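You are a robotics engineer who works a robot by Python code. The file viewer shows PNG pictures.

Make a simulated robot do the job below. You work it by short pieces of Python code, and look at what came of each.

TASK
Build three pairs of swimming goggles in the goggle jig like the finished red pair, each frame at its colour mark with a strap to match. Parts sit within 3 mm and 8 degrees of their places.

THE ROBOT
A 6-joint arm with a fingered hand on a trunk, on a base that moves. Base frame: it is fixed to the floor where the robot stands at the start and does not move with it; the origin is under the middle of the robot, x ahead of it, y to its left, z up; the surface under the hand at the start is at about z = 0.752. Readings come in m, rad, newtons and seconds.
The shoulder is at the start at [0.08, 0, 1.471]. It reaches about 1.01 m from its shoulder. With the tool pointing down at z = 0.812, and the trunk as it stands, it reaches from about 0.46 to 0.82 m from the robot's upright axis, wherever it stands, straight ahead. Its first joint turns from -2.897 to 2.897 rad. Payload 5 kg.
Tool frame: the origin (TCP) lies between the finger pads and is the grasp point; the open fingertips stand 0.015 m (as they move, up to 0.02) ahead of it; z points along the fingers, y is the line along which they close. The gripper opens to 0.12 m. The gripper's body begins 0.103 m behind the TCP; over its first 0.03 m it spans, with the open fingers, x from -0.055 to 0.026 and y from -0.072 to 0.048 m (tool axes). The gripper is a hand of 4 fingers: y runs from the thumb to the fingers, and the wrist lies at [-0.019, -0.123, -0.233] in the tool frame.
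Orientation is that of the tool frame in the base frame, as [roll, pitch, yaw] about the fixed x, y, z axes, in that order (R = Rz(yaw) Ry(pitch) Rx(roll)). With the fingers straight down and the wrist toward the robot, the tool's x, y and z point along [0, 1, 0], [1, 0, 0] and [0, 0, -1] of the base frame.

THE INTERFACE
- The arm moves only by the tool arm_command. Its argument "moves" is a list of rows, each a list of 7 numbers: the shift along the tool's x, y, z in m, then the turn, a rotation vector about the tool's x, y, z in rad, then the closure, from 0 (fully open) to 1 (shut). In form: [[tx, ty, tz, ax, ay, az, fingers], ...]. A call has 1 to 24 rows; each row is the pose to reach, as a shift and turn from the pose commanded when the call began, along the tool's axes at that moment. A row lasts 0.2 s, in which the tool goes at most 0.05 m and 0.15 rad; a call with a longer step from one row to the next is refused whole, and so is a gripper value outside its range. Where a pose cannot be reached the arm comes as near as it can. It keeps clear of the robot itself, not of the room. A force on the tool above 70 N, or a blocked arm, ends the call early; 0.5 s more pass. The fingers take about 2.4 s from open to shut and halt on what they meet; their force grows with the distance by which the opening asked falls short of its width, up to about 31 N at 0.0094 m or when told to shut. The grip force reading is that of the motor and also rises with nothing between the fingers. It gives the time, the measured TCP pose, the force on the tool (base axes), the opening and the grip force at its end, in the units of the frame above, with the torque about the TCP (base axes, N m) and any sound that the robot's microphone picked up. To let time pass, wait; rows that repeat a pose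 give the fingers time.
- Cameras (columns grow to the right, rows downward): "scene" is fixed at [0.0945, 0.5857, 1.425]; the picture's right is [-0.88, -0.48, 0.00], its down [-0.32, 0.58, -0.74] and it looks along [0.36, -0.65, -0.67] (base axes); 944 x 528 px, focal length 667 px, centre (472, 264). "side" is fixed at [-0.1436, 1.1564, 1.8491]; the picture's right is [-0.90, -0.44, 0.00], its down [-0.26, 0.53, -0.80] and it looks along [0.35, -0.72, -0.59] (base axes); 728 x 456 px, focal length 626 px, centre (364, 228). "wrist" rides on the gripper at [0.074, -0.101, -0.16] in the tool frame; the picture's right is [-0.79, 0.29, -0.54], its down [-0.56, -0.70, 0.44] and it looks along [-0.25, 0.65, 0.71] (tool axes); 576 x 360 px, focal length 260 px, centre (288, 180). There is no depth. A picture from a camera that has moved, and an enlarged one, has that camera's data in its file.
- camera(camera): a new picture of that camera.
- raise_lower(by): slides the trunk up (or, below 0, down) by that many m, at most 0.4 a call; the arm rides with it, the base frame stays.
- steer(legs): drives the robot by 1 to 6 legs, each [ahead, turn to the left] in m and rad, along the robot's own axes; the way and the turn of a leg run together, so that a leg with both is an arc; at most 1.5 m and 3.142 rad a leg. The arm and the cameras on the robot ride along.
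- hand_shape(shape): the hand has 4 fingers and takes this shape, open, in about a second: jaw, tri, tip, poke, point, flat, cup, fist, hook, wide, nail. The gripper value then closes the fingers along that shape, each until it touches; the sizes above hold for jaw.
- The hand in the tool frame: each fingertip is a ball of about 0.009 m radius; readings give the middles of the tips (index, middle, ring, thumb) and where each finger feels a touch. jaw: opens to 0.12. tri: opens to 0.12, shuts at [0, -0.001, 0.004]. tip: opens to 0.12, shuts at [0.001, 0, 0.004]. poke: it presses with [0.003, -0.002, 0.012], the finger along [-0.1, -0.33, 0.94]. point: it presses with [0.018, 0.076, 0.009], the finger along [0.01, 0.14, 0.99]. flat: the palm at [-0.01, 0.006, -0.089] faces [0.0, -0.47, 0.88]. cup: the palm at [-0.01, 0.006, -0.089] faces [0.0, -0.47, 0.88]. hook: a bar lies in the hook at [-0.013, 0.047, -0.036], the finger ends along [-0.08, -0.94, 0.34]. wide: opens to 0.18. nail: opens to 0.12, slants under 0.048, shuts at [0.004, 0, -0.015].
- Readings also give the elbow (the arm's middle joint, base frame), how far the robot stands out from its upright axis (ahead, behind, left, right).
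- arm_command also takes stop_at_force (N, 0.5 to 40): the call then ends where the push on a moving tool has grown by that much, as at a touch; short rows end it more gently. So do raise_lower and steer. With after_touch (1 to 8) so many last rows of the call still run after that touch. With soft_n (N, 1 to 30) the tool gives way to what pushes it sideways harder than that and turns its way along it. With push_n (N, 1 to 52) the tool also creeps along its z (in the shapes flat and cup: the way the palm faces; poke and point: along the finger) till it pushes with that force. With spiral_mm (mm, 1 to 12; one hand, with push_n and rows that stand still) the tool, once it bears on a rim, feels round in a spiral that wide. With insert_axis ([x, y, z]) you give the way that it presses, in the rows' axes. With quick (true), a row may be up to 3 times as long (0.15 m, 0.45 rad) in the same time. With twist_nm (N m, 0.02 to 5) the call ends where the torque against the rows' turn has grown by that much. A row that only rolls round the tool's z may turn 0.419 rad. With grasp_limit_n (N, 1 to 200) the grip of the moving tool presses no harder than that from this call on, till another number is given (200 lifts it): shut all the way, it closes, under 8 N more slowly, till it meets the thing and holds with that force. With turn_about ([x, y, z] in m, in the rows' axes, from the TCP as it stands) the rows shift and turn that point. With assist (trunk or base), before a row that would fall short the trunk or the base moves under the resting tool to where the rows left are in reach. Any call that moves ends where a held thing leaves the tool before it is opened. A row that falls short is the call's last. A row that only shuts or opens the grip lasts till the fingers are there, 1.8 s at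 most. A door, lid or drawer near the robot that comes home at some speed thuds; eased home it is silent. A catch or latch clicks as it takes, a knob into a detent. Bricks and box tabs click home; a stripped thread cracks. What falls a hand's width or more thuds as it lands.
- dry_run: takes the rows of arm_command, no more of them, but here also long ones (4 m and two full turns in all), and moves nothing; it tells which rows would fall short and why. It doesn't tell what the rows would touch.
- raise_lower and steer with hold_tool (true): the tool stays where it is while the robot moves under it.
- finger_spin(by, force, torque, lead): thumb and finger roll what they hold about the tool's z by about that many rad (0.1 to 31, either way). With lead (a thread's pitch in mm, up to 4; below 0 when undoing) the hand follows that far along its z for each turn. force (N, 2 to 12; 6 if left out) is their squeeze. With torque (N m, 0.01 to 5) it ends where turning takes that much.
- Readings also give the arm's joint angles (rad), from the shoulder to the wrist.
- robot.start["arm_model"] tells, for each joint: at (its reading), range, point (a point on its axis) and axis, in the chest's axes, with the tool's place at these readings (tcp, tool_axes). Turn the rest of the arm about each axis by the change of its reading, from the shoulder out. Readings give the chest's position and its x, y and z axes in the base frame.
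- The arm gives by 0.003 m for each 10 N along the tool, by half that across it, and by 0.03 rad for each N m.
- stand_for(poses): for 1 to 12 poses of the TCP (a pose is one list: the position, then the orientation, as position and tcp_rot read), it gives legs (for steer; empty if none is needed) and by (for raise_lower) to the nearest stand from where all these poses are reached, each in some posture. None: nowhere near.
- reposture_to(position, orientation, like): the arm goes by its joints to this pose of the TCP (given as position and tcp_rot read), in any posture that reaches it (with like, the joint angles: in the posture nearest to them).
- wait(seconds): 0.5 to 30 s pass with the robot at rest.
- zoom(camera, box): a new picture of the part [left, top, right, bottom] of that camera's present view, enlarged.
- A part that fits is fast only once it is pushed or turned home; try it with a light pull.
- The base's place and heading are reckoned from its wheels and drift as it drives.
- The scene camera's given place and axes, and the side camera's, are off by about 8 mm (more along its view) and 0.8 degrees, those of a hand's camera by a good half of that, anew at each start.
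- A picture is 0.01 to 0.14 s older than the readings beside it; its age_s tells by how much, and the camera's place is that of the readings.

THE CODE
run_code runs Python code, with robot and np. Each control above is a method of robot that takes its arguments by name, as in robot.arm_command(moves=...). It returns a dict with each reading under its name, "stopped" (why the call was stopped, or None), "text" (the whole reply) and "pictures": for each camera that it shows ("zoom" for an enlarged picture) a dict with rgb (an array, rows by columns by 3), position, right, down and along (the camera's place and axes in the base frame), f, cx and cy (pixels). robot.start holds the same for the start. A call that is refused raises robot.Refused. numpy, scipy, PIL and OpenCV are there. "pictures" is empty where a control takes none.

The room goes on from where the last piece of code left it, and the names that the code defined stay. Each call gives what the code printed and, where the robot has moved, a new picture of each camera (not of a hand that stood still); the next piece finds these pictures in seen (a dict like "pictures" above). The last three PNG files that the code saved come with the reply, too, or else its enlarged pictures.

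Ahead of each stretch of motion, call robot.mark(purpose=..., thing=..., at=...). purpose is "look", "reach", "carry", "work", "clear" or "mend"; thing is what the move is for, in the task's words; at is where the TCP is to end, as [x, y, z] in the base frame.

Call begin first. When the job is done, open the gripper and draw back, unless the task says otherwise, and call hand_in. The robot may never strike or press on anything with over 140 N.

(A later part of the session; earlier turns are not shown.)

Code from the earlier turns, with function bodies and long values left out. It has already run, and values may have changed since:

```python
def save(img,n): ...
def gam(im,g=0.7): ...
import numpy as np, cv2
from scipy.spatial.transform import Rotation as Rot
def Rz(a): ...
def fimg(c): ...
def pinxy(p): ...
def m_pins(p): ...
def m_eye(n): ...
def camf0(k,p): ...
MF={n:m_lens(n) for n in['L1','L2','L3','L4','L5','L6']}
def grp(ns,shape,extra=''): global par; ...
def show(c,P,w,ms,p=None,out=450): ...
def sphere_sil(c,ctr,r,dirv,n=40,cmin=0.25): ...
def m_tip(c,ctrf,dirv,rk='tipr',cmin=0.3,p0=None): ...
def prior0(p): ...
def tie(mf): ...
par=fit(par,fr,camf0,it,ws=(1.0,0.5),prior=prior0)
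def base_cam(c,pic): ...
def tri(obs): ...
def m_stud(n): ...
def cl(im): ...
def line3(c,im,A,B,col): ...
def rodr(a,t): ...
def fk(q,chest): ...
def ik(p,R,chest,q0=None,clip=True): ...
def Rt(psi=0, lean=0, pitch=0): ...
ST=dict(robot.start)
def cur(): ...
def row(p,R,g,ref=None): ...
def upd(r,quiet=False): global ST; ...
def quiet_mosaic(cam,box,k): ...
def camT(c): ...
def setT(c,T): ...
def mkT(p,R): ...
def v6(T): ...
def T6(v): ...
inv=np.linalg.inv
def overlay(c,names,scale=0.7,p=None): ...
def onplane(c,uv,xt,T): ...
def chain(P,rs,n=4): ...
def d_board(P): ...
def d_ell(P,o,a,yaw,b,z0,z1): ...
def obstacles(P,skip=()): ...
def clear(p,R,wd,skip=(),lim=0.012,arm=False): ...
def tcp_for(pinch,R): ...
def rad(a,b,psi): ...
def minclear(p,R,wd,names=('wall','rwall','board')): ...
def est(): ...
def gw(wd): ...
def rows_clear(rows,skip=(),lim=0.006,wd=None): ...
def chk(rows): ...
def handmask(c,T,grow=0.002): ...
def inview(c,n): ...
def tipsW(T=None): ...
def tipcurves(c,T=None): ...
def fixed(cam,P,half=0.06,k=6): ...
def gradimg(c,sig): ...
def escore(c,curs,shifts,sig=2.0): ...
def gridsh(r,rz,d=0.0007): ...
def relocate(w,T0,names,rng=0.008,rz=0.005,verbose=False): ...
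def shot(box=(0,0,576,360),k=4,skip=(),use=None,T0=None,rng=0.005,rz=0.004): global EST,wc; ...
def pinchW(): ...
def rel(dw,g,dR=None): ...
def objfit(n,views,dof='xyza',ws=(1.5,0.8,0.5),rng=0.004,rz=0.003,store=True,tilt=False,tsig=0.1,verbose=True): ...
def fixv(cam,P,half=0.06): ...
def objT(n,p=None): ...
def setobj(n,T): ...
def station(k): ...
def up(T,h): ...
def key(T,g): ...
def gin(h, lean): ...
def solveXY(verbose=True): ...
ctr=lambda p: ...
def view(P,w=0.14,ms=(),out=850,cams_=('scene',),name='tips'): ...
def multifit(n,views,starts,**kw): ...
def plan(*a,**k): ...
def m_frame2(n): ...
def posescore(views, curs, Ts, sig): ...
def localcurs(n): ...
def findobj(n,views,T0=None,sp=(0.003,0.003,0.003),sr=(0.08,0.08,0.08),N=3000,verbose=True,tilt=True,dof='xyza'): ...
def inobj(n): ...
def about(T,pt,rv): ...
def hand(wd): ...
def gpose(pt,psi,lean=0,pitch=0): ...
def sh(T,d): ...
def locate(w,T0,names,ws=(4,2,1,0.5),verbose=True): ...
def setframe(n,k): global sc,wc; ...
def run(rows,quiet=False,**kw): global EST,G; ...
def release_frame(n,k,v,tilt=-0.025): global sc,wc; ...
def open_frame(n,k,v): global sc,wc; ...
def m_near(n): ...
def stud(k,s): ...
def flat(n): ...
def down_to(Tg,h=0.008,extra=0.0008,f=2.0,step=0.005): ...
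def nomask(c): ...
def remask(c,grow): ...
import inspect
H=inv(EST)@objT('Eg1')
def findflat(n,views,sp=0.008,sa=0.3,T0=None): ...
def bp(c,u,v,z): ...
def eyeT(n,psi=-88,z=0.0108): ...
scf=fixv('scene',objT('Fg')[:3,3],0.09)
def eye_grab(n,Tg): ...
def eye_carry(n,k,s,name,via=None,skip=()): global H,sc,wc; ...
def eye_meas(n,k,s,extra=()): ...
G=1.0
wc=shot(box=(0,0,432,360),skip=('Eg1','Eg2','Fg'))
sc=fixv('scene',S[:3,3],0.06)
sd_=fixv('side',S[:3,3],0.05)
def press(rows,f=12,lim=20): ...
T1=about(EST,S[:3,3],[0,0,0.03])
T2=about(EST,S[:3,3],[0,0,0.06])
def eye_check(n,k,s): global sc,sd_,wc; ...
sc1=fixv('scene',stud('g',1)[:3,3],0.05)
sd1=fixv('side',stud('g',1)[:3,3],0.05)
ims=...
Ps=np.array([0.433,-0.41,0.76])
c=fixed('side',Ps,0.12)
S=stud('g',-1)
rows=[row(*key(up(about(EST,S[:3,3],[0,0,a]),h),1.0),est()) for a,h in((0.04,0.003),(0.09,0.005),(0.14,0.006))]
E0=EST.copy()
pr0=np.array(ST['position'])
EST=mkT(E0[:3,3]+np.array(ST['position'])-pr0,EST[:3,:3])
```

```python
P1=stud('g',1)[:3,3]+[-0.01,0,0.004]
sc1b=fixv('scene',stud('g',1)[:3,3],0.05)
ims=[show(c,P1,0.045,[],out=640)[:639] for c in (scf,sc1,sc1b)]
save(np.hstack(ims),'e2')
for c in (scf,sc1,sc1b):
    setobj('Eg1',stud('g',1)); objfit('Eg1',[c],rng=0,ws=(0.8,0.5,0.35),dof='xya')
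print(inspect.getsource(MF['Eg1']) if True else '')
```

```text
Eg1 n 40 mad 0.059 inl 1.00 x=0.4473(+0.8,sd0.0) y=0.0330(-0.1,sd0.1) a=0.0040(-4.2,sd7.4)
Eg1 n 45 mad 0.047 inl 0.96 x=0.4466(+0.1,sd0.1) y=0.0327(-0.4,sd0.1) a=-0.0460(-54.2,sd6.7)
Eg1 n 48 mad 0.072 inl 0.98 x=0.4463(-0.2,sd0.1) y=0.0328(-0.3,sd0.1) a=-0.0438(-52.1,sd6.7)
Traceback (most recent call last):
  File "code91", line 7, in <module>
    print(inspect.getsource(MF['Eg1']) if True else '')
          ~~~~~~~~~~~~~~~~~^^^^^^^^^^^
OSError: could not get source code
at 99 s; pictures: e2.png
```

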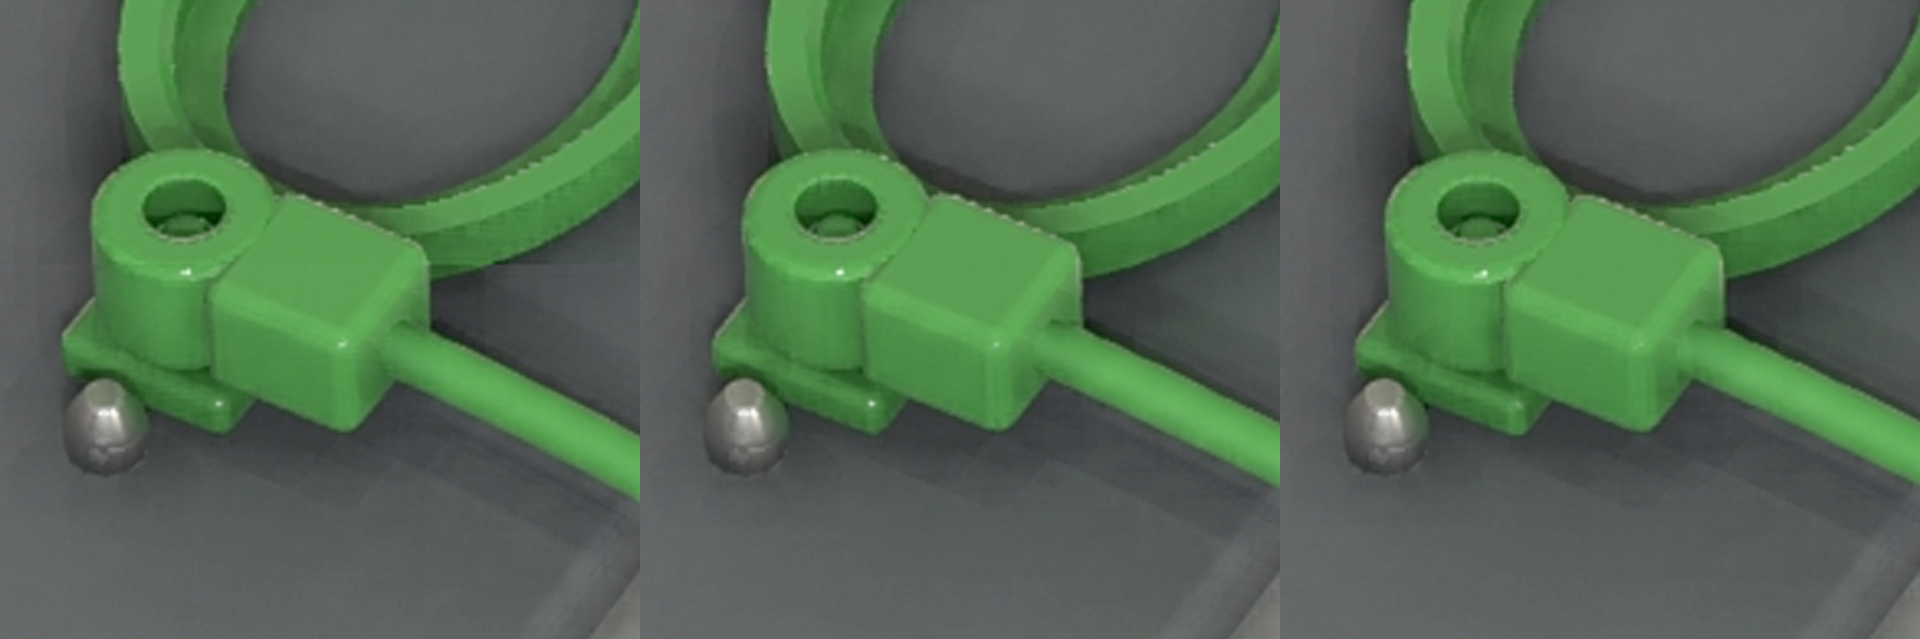

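```python
setobj('Eg1',stud('g',1)); setobj('Eg2',stud('g',-1)); par['Eg2a']=-0.1
P=objT('Eo1')[:3,3]; flat('Eo1')
findflat('Eo1',[fixv('scene',P,0.05),fixv('side',P,0.05)],sp=0.002,sa=0.08)
Tg=eyeT('Eo1'); print(v6(Tg), clear(Tg[:3,3],Tg[:3,:3],0.02,skip=('Eo1',)))
g=gw(0.02)
robot.mark(purpose='clear',thing='green strap',at=[float(v) for v in EST[:3,3]+[0,0,0.02]])
r=run([rel([0,0,0.0005],g)],grasp_limit_n=6)
Th=up(Tg,0.018)
rows=plan([key(sh(EST,[0,0,0.018]),g),key(sh(EST,[-0.015,-0.012,0.027]),g),key(sh(Th,[0.018,0.015,0.012]),g),key(Th,g)],step=0.035,rnd=0.008)
print(len(rows),chk(rows)); rows_clear(rows,skip=())
robot.mark(purpose='reach',thing='orange strap',at=[float(v) for v in Tg[:3,3]])
r=run(rows)
wc=shot(box=(0,0,432,360),skip=('Eg1','Eg2','Fg','Eo1'))
sc=fixv('scene',P,0.06); sd_=fixv('side',P,0.06)
findflat('Eo1',[wc,sc,sd_],sp=0.001,sa=0.05)
view(P,0.07,[MF['Eo1']]+tipcurves(wc),cams_=(sc,))
Tg=eyeT('Eo1'); print(np.round((Tg[:3,3]-EST[:3,3])*1000,1), Rot.from_matrix(Tg[:3,:3]@EST[:3,:3].T).as_rotvec())
```

```text
Eo1 n 133 mad 0.052 inl 0.98 pos [ 0.3662 -0.1678  0.7508] yaw 0.119 tilt 0.000 -0.000 | moved [ 0.  -0.1 -0. ] sd [0.  0.  4.6]
[ 3.65158983e-01 -1.67875887e-01  7.65598376e-01  3.10746727e+00
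  2.39265329e-01  2.99097239e-03] surf/nail:-0.6
t 100.4 p [0.4441, -0.1019, 0.7749] rot [3.111, -0.002, 0.235] F [-1.7, -0.8, 0.3] T [0.04, -0.01, 0.03] w 0.0217 ff 0.1 stop None
    fingertips: [[0.001, 0.0188, 0.0039], [-0.0108, -0.0056, -0.0617], [-0.0333, -0.0066, -0.0709], [0.0012, -0.0202, 0.0031]]
    joints allow a turn about the tool's z of: [1.745, -3.84]
6 True
t 102.0 p [0.3649, -0.1695, 0.7813] rot [3.121, 0.001, 0.16] F [0.0, 0.4, -0.2] T [-0.02, 0.01, -0.03] w 0.0212 ff 0.1 stop None
    fingertips: [[0.001, 0.0188, 0.0039], [-0.0112, -0.004, -0.0567], [-0.0329, -0.008, -0.0646], [0.0001, -0.0198, 0.0031]]
    joints allow a turn about the tool's z of: [1.396, -3.84]
shot n 296 mad 0.039 inl 0.98 sd [0.1 0.1 0.1 0.5 0.4 0.3] | vs reading [ 2.2 -0.3  1.2] [ 0.8 -2.7 -1.1] | vs expected [ 1.9 -1.9 -1.1] [ 5.  -1.   5.3]
Eo1 n 76 mad 0.051 inl 0.95 pos [ 0.3661 -0.1676  0.7508] yaw 0.134 tilt -0.000 0.000 | moved [-0.   0.2 -0. ] sd [0.  0.  5.5]
[ -1.9   2.2 -16.9] [-0.00503554  0.00097478  0.01016155]
at 102 s; pictures: scene, wrist, side, tips.png
```

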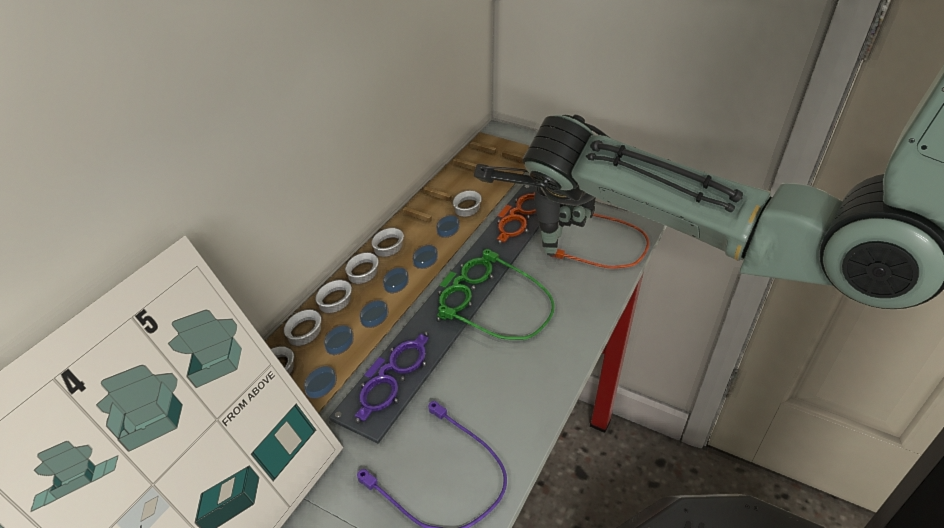

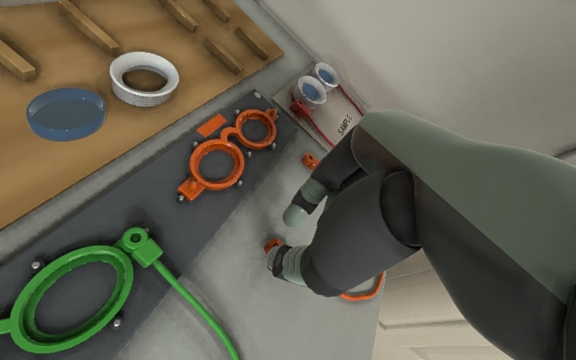

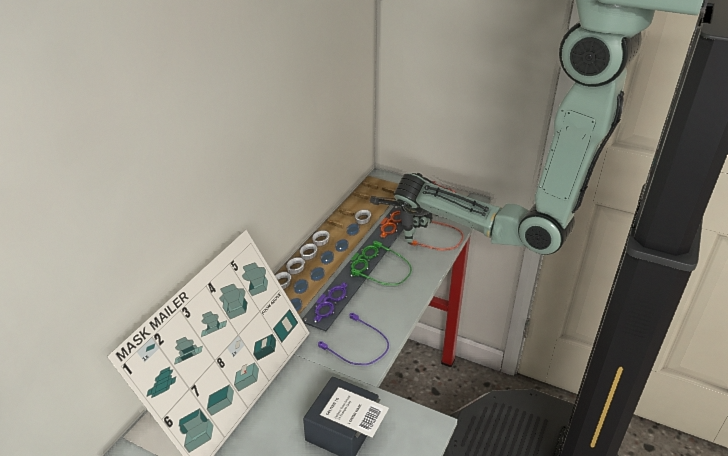

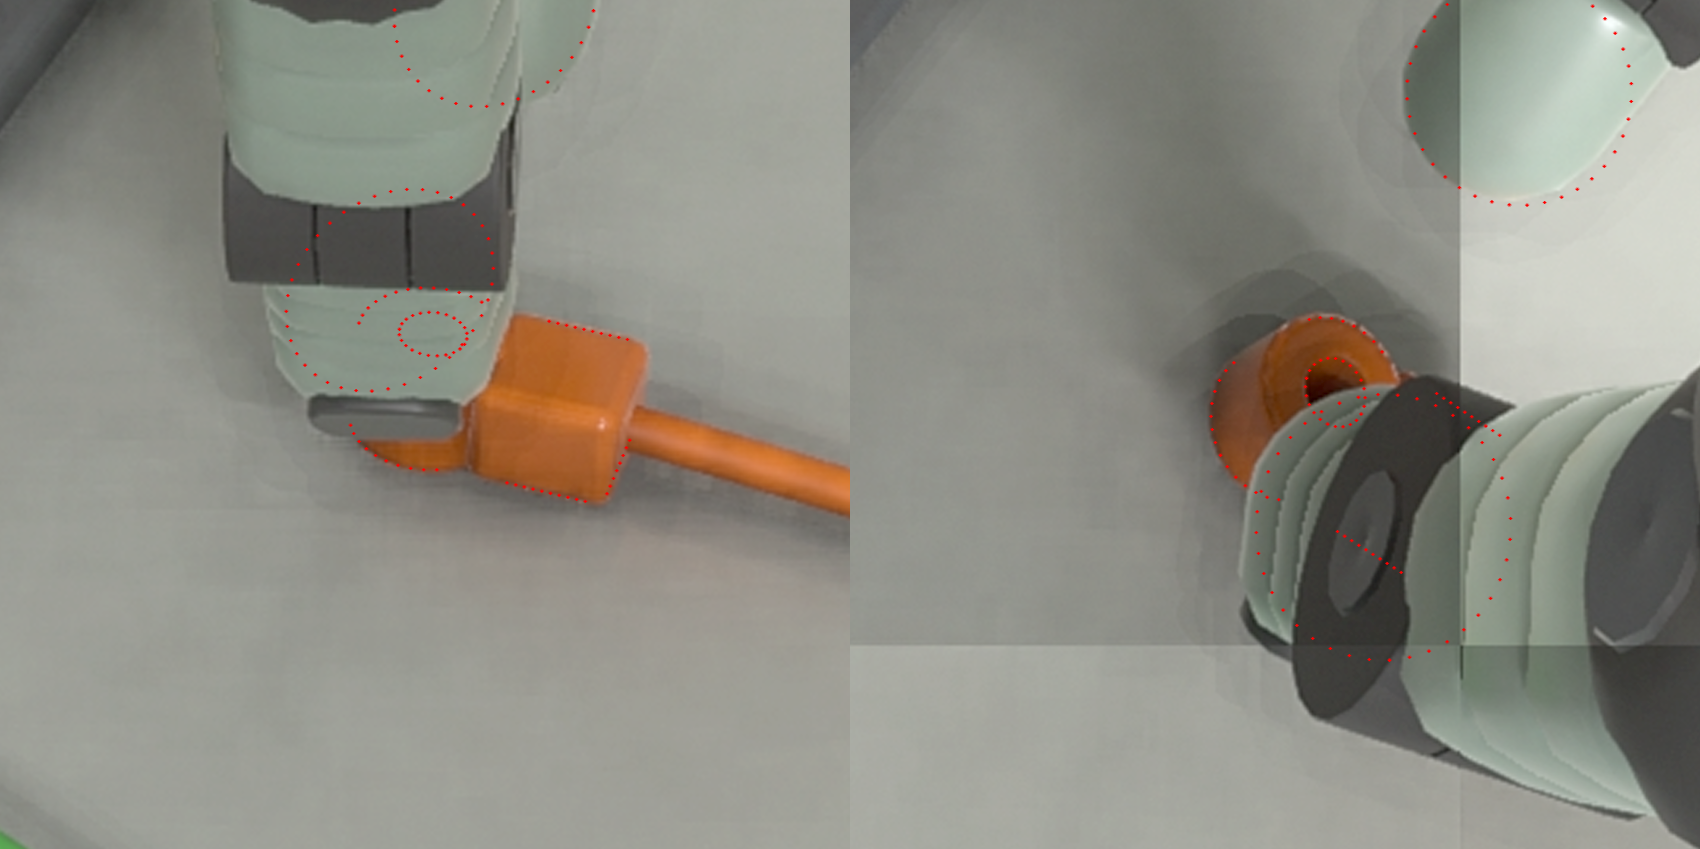

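```python
import cv2
def rect(c,P,w,z,out=800,yaw=0.):
    # top view: picture right = -y, up = +x
    u=(np.arange(out)+0.5)/out-0.5; U,V=np.meshgrid(u,u)
    Q=np.stack([-V*w,-U*w,0*U],-1)@Rz(yaw).T+np.array([P[0],P[1],z])
    d=Q-np.array(c['position']); zz=d@np.array(c['along'])
    mx=c['cx']+c['f']*(d@np.array(c['right']))/zz-0.5; my=c['cy']+c['f']*(d@np.array(c['down']))/zz-0.5
    return gam(cv2.remap(np.ascontiguousarray(c['rgb']),mx.astype('f4'),my.astype('f4'),cv2.INTER_CUBIC))
def grid(im,w,st=0.005):
    im=im.copy(); n=im.shape[0]
    for k in np.arange(-20,21)*st:
        i=int(round(n/2+k/w*n))
        if 0<=i<n: im[i,::4]=(255,0,0); im[::4,i]=(255,0,0)
    return im
flat('Fg'); scg=fixv('scene',objT('Fg')[:3,3],0.1)
objfit('Fg',[wc,scg],rng=0,ws=(0.8,0.5),dof='xya')
S=stud('g',-1)[:3,3]; ya=par['Fga']
w2=robot.zoom(camera='wrist',box=[90,200,186,296])['pictures']['zoom']
w2=setT(w2,camT(wc))
ims=[grid(rect(c,S+[-0.005,0,0],0.04,S[2]+0.0102,yaw=ya),0.04) for c in (w2,fixed('scene',S,0.04))]
save(np.hstack(ims),'e2')
S1_=stud('g',1)[:3,3]
save(grid(rect(fixed('scene',S1_,0.04),S1_+[-0.005,0,0],0.04,S[2]+0.0102,yaw=ya),0.04),'e1')
setobj('Eg2',stud('g',-1)); par['Eg2a']=-0.1
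objfit('Eg2',[wc],rng=0,ws=(0.8,0.5,0.35),dof='xya'); objfit('Eg2',[scg],rng=0,ws=(0.8,0.5,0.35),dof='xya');objfit('Eg2',[wc,scg],rng=0,ws=(0.8,0.5,0.35),dof='xyza')
```

```text
Fg n 97 mad 0.087 inl 0.97 x=0.4472(+0.1,sd0.0) y=-0.0349(+0.0,sd0.0) a=0.0123(+4.1,sd0.7)
Eg2 n 42 mad 0.049 inl 0.95 x=0.4480(-0.1,sd0.0) y=-0.1028(+0.1,sd0.0) a=-0.1068(-6.8,sd5.5)
Eg2 n 46 mad 0.056 inl 1.00 x=0.4481(+0.1,sd0.1) y=-0.1033(-0.5,sd0.1) a=-0.1184(-11.6,sd7.7)
Eg2 n 90 mad 0.063 inl 0.99 x=0.4478(-0.3,sd0.0) y=-0.1027(+0.6,sd0.1) z=0.7631(+0.5,sd0.1) a=-0.1127(+5.6,sd4.4)
at 102 s; pictures: e2.png, e1.png
```

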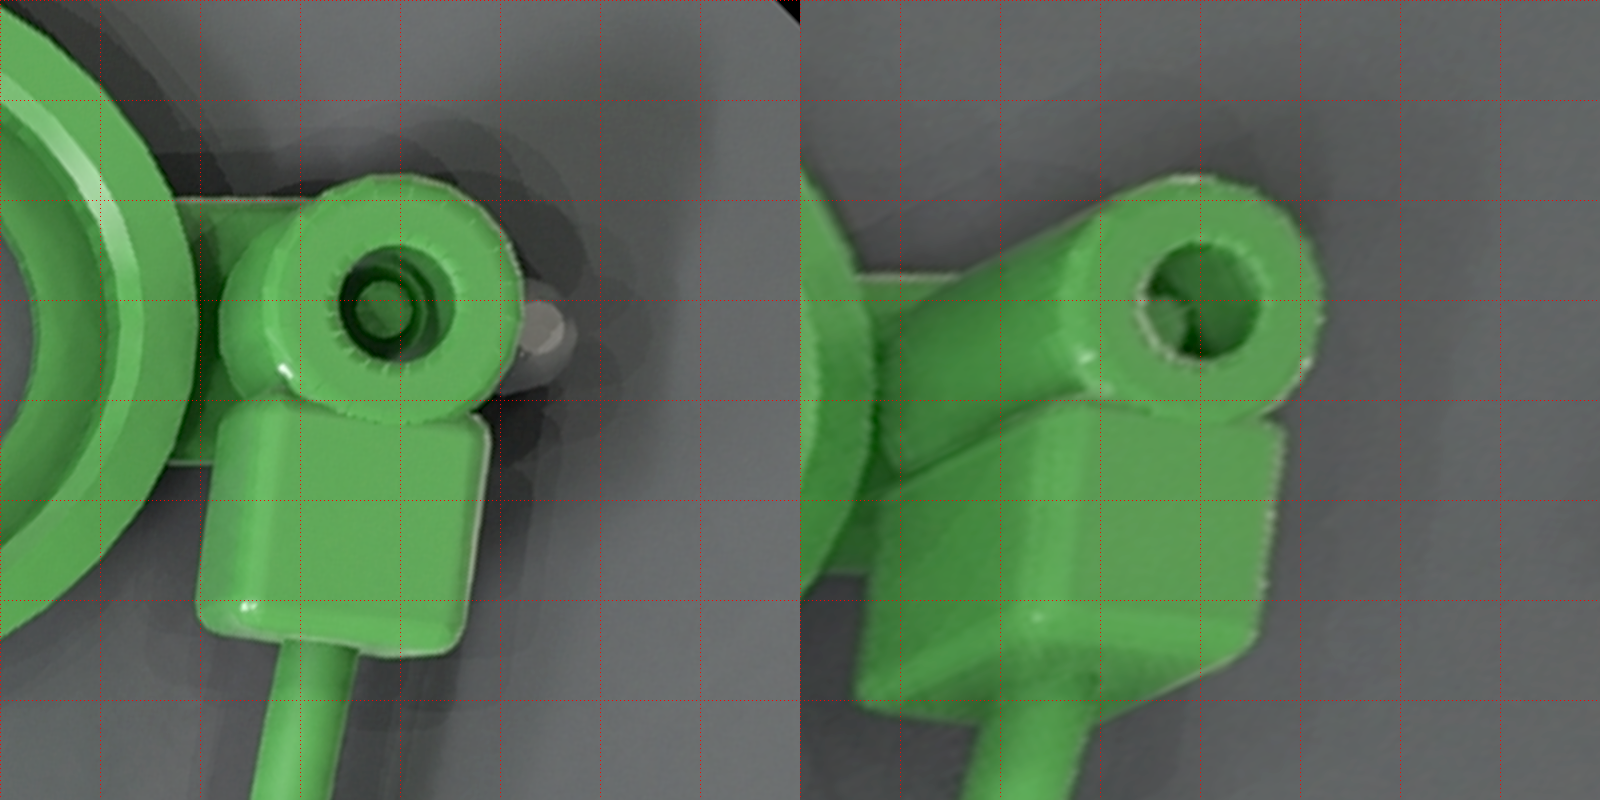

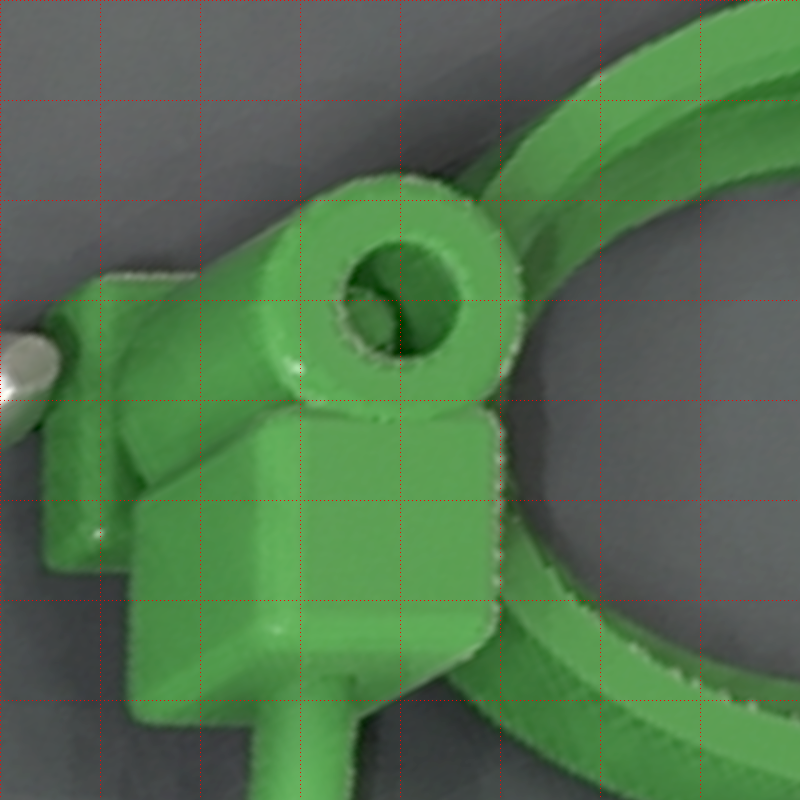

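```python
w6=robot.zoom(camera='wrist',box=[110,215,174,279])['pictures']['zoom']; w6=setT(w6,camT(wc))
def edge_line(im,p0,p1,half=12):
    f=im.astype(float); g=f[...,1]-0.5*(f[...,0]+f[...,2])
    p0=np.array(p0,float); p1=np.array(p1,float); t=(p1-p0)/np.linalg.norm(p1-p0); n=np.array([-t[1],t[0]])
    from scipy.ndimage import map_coordinates, gaussian_filter1d as gf
    pts=[]
    for s in np.linspace(0,1,40):
        q=p0+s*(p1-p0); o=np.arange(-half,half+.01,0.25); v=map_coordinates(g,[q[1]+o*n[1],q[0]+o*n[0]],order=1)
        d=np.abs(gf(v,6,order=1)); d=np.maximum(d-0.5*d.max(),0); pts.append(q+n*(o*d).sum()/d.sum())
    pts=np.array(pts); u,s_,vt=np.linalg.svd(pts-pts.mean(0)); d=vt[0]*np.sign(vt[0]@t)
    return np.arctan2(d[1],d[0]),s_[1]/np.sqrt(40)
for c in (w2,w6):
    im=rect(c,S+[-0.005,0,0],0.04,S[2]+0.0102,yaw=ya)
    print('right',np.subtract(edge_line(im,(487,450),(465,615)),(np.pi/2,0)),'left',np.subtract(edge_line(im,(212,475),(198,600)),(np.pi/2,0)),'tab',edge_line(im,(185,200),(290,200)),edge_line(im,(175,463),(205,463)))
im=rect(fixed('scene',S,0.04),S+[-0.005,0,0],0.04,S[2]+0.0102,yaw=ya)
print('scene right',np.subtract(edge_line(im,(481,450),(460,615)),(np.pi/2,0)),'left',np.subtract(edge_line(im,(70,585),(57,685)),(np.pi/2,0)))
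print(par['Fga'], objT('Eg2')[:3,3])
objfit('Eg1',[scg],rng=0,ws=(0.8,0.5,0.35),dof='xya')
d=objT('Eg1')[:3,3]-np.array([0.4481,-0.1033,0]); print(np.arctan2(-d[0],d[1]), d)
```

```text
right [0.11846202 0.52471121] left [0.13184012 0.24162335] tab (np.float64(0.01592838351284825), np.float64(0.621397038003964)) (np.float64(0.03481009276046757), np.float64(0.7694314805771761))
right [0.1341086  0.76023406] left [0.13354925 0.11206335] tab (np.float64(0.008358366255431845), np.float64(0.483182760769726)) (np.float64(0.027633090363545724), np.float64(0.39492245195123193))
scene right [0.11992087 0.70135944] left [0.12823122 0.70996123]
0.012328530084436328 [ 0.44779782 -0.10267172  0.76313473]
Eg1 n 48 mad 0.060 inl 1.00 x=0.4465(-0.0,sd0.1) y=0.0329(-0.3,sd0.1) a=-0.0405(-48.8,sd6.8)
0.01190246070921636 [-0.00162067  0.13615582  0.7626    ]
at 102 s; pictures: 1096_zoom.png, 1097_zoom.png
```

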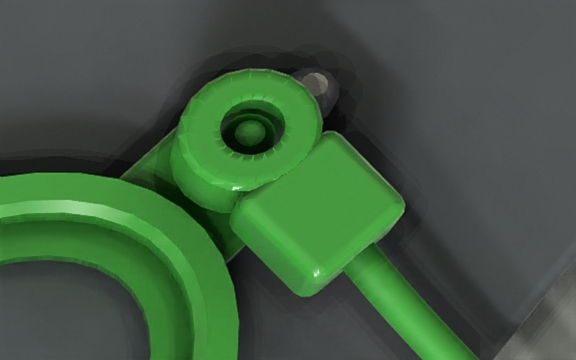

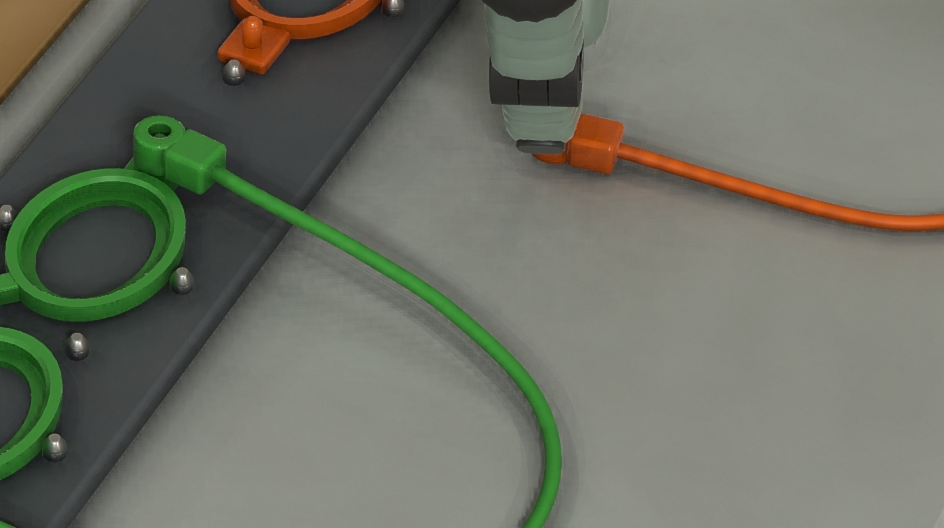

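```python
setobj('Eg1',stud('g',1)); setobj('Eg2',stud('g',-1)); par['Eg2a']=par['Fga']-0.125
def eyeT(n,psi=-88,z=0.0108,pit=-0.012):
    To=objT(n); T=To@gpose([-0.0005,0,z],psi)
    return about(T,To[:3,3]+[0,0,0.011],pit*T[:3,0])
def eye_grab(n,Tg):
    global wc,sc
    P=objT(n)[:3,3]
    r=down_to(Tg,h=0.008,extra=0.003,f=3.0)
    r=run([rel([0,0,0],G),rel([0,0,0],gw(0.016)),rel([0,0,0],1.0)],grasp_limit_n=6,push_n=3)
    wc=shot(box=(0,0,432,360),skip=(n,))
    sc=fixv('scene',P,0.06)
    p=findobj(n,[remask(wc,0.0),remask(sc,0.0)],sp=(0.001,0.001,0.0002),sr=(0.01,0.01,0.05),tilt=False,dof='xya')
    inobj(n)
    view(P,0.06,[MF[n]],cams_=(sc,))
    return r
par['Eo1a']=0.122
Tg=eyeT('Eo1')
r=eye_grab('Eo1',Tg)
```

```text
t 103.7 p [0.3619, -0.1671, 0.7662] rot [3.127, 0.006, 0.16] F [-0.2, 0.2, -0.1] T [0.02, 0.0, 0.0] w 0.0212 ff 0.0 stop stopped in row 6: the force on the tool changed by as much as was asked; the commanded pose now lies on the row's line, as far along as the tool got
    fingertips: [[0.001, 0.0188, 0.0039], [-0.0112, -0.004, -0.0567], [-0.0329, -0.008, -0.0646], [0.0001, -0.0198, 0.0031]]
    joints allow a turn about the tool's z of: [1.92, -4.014]
    stopped in row 6: the force on the tool changed by as much as was asked; the commanded pose now lies on the row's line, as far along as the tool got
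t 105.8 p [0.3617, -0.1661, 0.7653] rot [3.127, 0.004, 0.16] F [-0.4, 0.2, 3.6] T [0.08, -0.02, -0.03] w 0.0147 ff 6.5 stop None
    mean force: [-0.28, 0.24, 2.61]
    fingertips: [[0.002, 0.0128, 0.0036], [-0.0107, -0.0034, -0.0688], [-0.0329, -0.0054, -0.0781], [0.0002, -0.0143, 0.0028]]
    touch: [[0.0012, 0.006, 0.0054], -, -, [0.0034, -0.011, 0.0096]]
    joints allow a turn about the tool's z of: [1.92, -4.014]
shot n 374 mad 0.043 inl 0.99 sd [0.1 0.1 0.1 0.4 0.4 0.2] | vs reading [ 3.2 -0.5  1.1] [ 1.5 -2.5 -0.3] | vs expected [ 1.1 -0.2 -0.1] [ 1.5 -2.5 -0.3]
Eo1 n 42 mad 0.057 inl 1.00 pos [ 0.3664 -0.1673  0.7503] yaw 0.145 tilt 0.018 -0.019 | moved [ 0.3  0.3 -0.5] sd [0.1 0.1 7.4]
 tips in Eo1 [[1.0, -11.7, 12.8], [-1.1, 15.4, 12.9]] touch [ 0.1 -5.  10.9] touch [ 2.  11.9  6.1]
at 106 s; pictures: scene, wrist, side, tips.png
```

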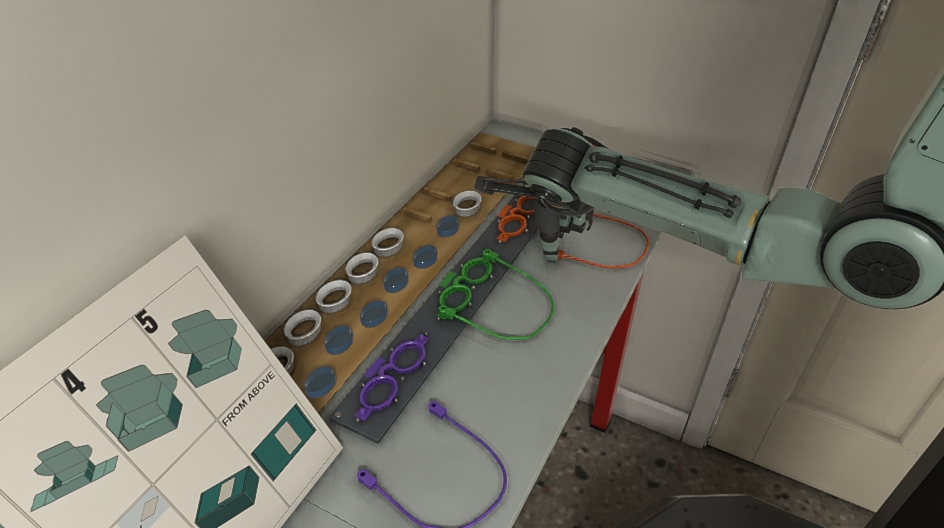

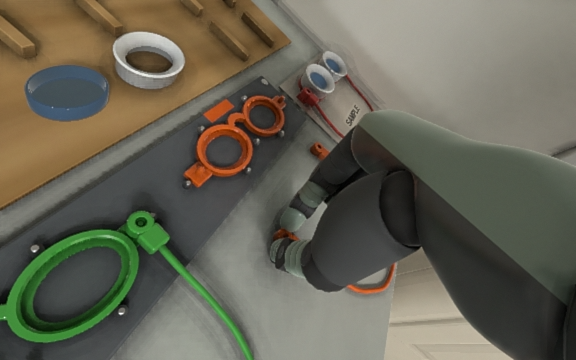

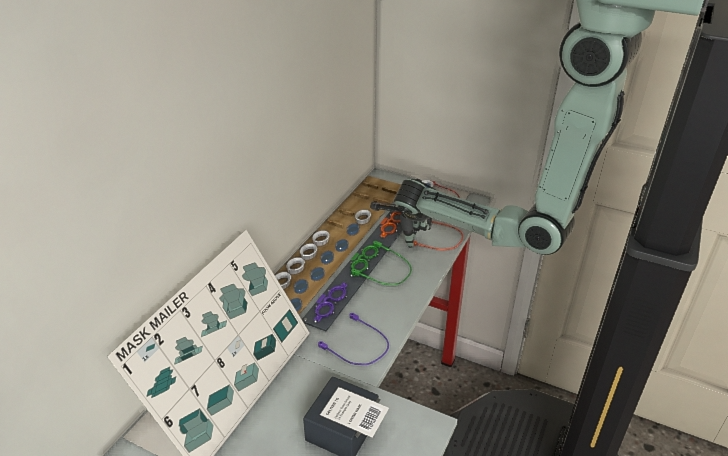

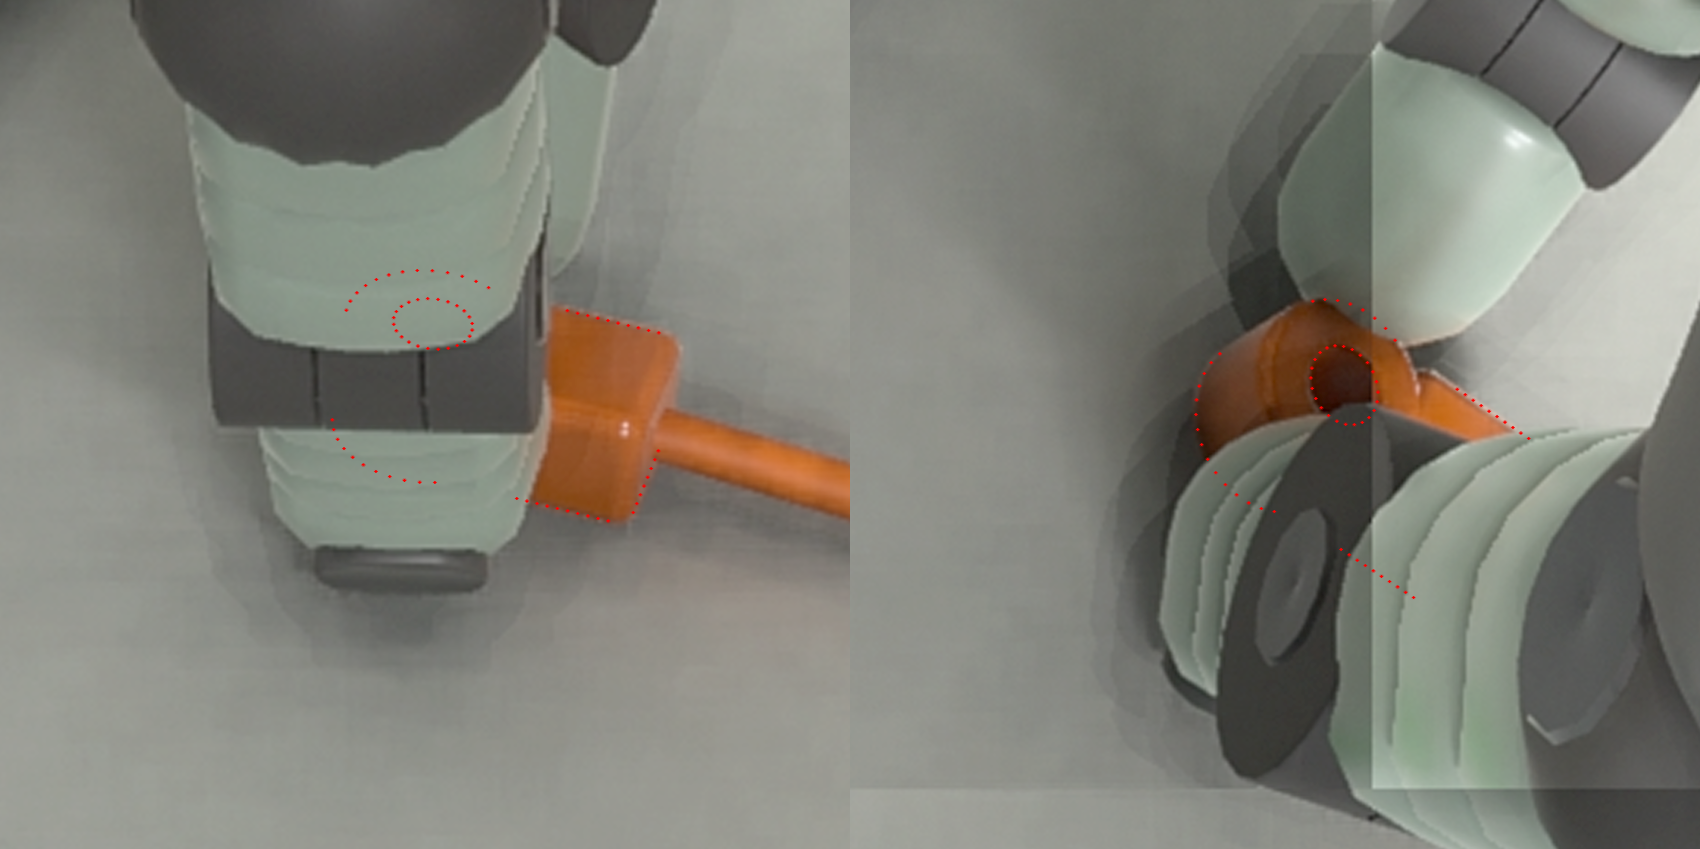

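```python
def eye_carry(n,k,s,name,skip=(),lim=5,yawc=0.0):
    global H,wc,sc
    flat(n); par[n+'z']=0.7508
    H=inv(EST)@objT(n)
    Tt=stud(k,s)@T6(np.array([0,0,0,0,0,yawc])); Th=up(Tt,0.0115)@inv(H)
    d=Th[:3,3]-EST[:3,3]; u=d.copy(); u[2]=0; u/=np.linalg.norm(u)
    keys=[key(up(EST,0.014),1.0),key(sh(EST,u*0.010+[0,0,0.027]),1.0),key(sh(Th,-u*0.012+[0,0,0.007]),1.0),key(up(Th,0.0012),1.0)]
    rows=plan(keys,step=0.03,astep=0.12,rnd=0.005)
    ok=chk(rows); print(len(rows),ok); rows_clear(rows[1:],skip=(n,),wd=0.0125,lim=0.003)
    if not ok: return
    robot.mark(purpose='carry',thing=name,at=[float(v) for v in (Tt@inv(H))[:3,3]])
    r=run(rows,grasp_limit_n=lim)
    wc=shot(box=(0,0,432,360),skip=(n,n[:2]+'1',n[:2]+'2','F'+k)+tuple(skip))
    setobj(n,EST@H); P=objT(n)[:3,3]
    sc=fixv('scene',P,0.06)
    return r
par['Eo1a']=0.14
r=eye_carry('Eo1','o',1,'orange strap')
sd_=fixv('side',objT('Eo1')[:3,3],0.05)
eye_meas('Eo1','o',1,extra=[remask(sd_,0.0005)])
```

```text
5 True
t 107.3 p [0.4447, -0.1549, 0.7886] rot [3.12, 0.009, 0.021] F [0.3, 0.1, 0.0] T [0.04, 0.04, 0.02] w 0.0134 ff 4.9 stop None
    fingertips: [[0.002, 0.0128, 0.0036], [-0.0111, -0.0027, -0.068], [-0.033, -0.0059, -0.0773], [-0.0002, -0.015, 0.003]]
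    touch: [[0.0001, 0.0062, 0.0064], -, -, [0.0021, -0.0065, 0.006]]
    joints allow a turn about the tool's z of: [1.396, -3.665]
shot n 259 mad 0.045 inl 0.98 sd [0.2 0.1 0.1 0.4 0.7 0.2] | vs reading [ 1.1 -0.   1. ] [ 1.4 -2.8 -4.3] | vs expected [-0.8  0.2 -2. ] [-6.8  4.7 -2.2]
Fo n 72 mad 0.081 inl 0.99 x=0.4481(+0.2,sd0.0) y=-0.2247(-0.6,sd0.1) z=0.7596(-0.6,sd0.1) a=-0.0031(-2.4,sd0.8)
pred [ 0.4471 -0.1559  0.774 ] yaw -0.003 tilt -0.007 0.005
Eo1 n 40 mad 0.049 inl 0.93 x=0.4482(+1.0,sd0.1) y=-0.1542(+1.7,sd0.3) z=0.7733(-0.7,sd0.1) a=-0.0096(-6.6,sd18.6) rx=0.0226(+29.3,sd27.5) ry=-0.0655(-70.2,sd13.7)
eye-stud [-0.1  2.5 10.6]
at 107 s; pictures: scene, wrist, side, tips.png
```

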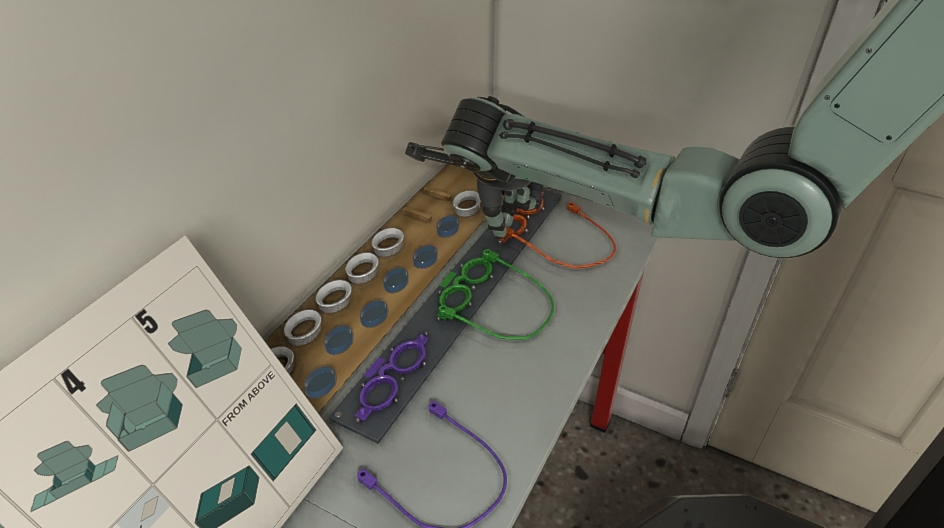

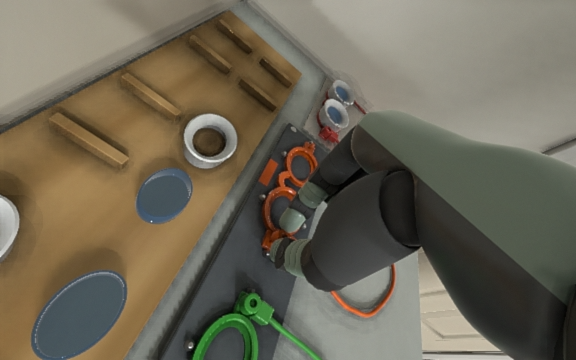

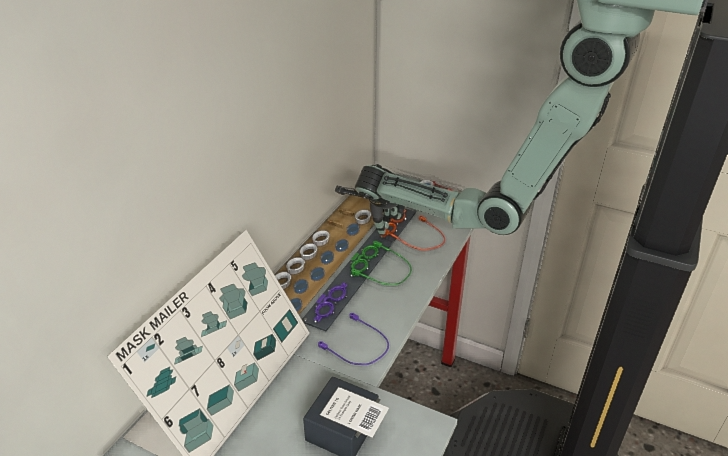

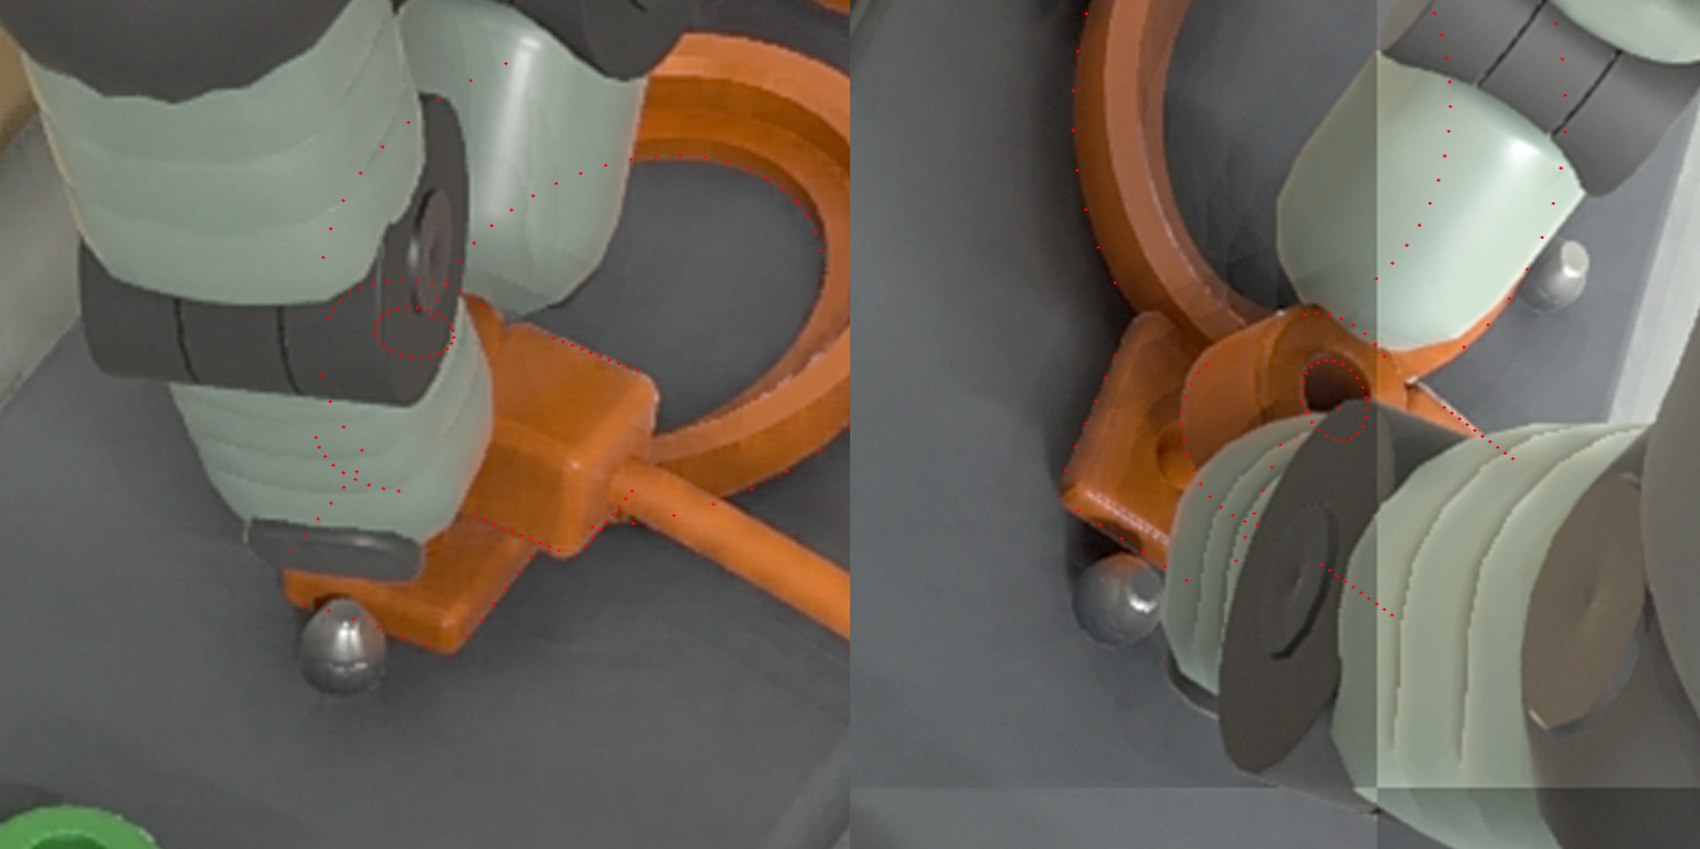

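```python
def eye_down(n,k,s,d,name):
    d=np.array(d)/1000.
    robot.mark(purpose='work',thing=name,at=[float(v) for v in EST[:3,3]+d])
    rows=[rel([d[0],d[1],-0.0012],1.0)]+[rel([d[0],d[1],z],1.0) for z in np.linspace(-0.004,d[2]-0.0008,4)]
    Hh=inv(EST)@objT(n)
    r=run(rows,stop_at_force=4)
    global wc,sc,sd_
    wc=shot(box=(0,0,432,360),skip=(n[:2]+'1',n[:2]+'2','F'+k))
    S=stud(k,s); sc=fixv('scene',S[:3,3],0.06); sd_=fixv('side',S[:3,3],0.05)
    flat('F'+k); objfit('F'+k,[wc,fixv('scene',objT('F'+k)[:3,3],0.09)],rng=0,ws=(0.8,0.5),dof='xya')
    print('pred eye-stud',np.round(((EST@Hh)[:3,3]-stud(k,s)[:3,3])*1000,1))
    setobj(n,up(stud(k,s),0.001))
    objfit(n,[remask(wc,-0.0005),remask(sc,0.0),remask(sd_,0.0)],rng=0.001,rz=0.002,ws=(1.0,0.6),tilt=True,tsig=0.04)
    print('eye-stud',np.round((objT(n)[:3,3]-stud(k,s)[:3,3])*1000,1),'yaw rel %.3f'%(par[n+'a']-par['F'+k+'a']))
    eye_pic(n,k,s)
def eye_pic(n,k,s):
    S=stud(k,s)[:3,3]; z=objT(n)[2,3]+0.0102
    ims=[grid(rect(c,S+[-0.007,0,0],0.04,z,out=640,yaw=par['F'+k+'a']),0.04) for c in (sc,sd_,wc)]
    save(np.hstack(ims),'tips')
eye_down('Eo1','o',1,[0.3,-1.4,-11.0],'orange strap')
```

```text
t 108.7 p [0.4447, -0.1563, 0.7783] rot [3.12, 0.007, 0.021] F [-0.4, 0.8, 2.9] T [-0.01, 0.01, -0.02] w 0.0134 ff 5.3 stop None
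    fingertips: [[0.002, 0.0128, 0.0036], [-0.0111, -0.0027, -0.068], [-0.033, -0.0059, -0.0773], [-0.0002, -0.015, 0.003]]
    touch: [[0.0007, 0.0059, 0.0048], -, -, [0.0021, -0.007, 0.005]]
    joints allow a turn about the tool's z of: [1.222, -3.491]
    heard: snap
shot n 240 mad 0.046 inl 0.99 sd [0.1 0.1 0.1 0.4 0.7 0.2] | vs reading [ 2.1 -0.2  0.4] [ 1.3 -3.1 -3.3] | vs expected [ 0.7 -0.2  0.9] [-0.1 -2.3  1. ]
Fo n 57 mad 0.116 inl 0.91 x=0.4482(+0.1,sd0.0) y=-0.2248(-0.1,sd0.1) a=-0.0027(+0.4,sd0.9)
pred eye-stud [ 0.9  1.  -0.3]
Eo1 n 80 mad 0.056 inl 0.89 x=0.4480(-0.3,sd0.1) y=-0.1571(-0.2,sd0.2) z=0.7631(-0.5,sd0.1) a=-0.1003(-97.5,sd12.6) rx=-0.0291(-29.1,sd19.8) ry=0.0104(+10.4,sd11.0)
eye-stud [-0.3 -0.2  0.5] yaw rel -0.098
at 109 s; pictures: scene, wrist, side, tips.png
```

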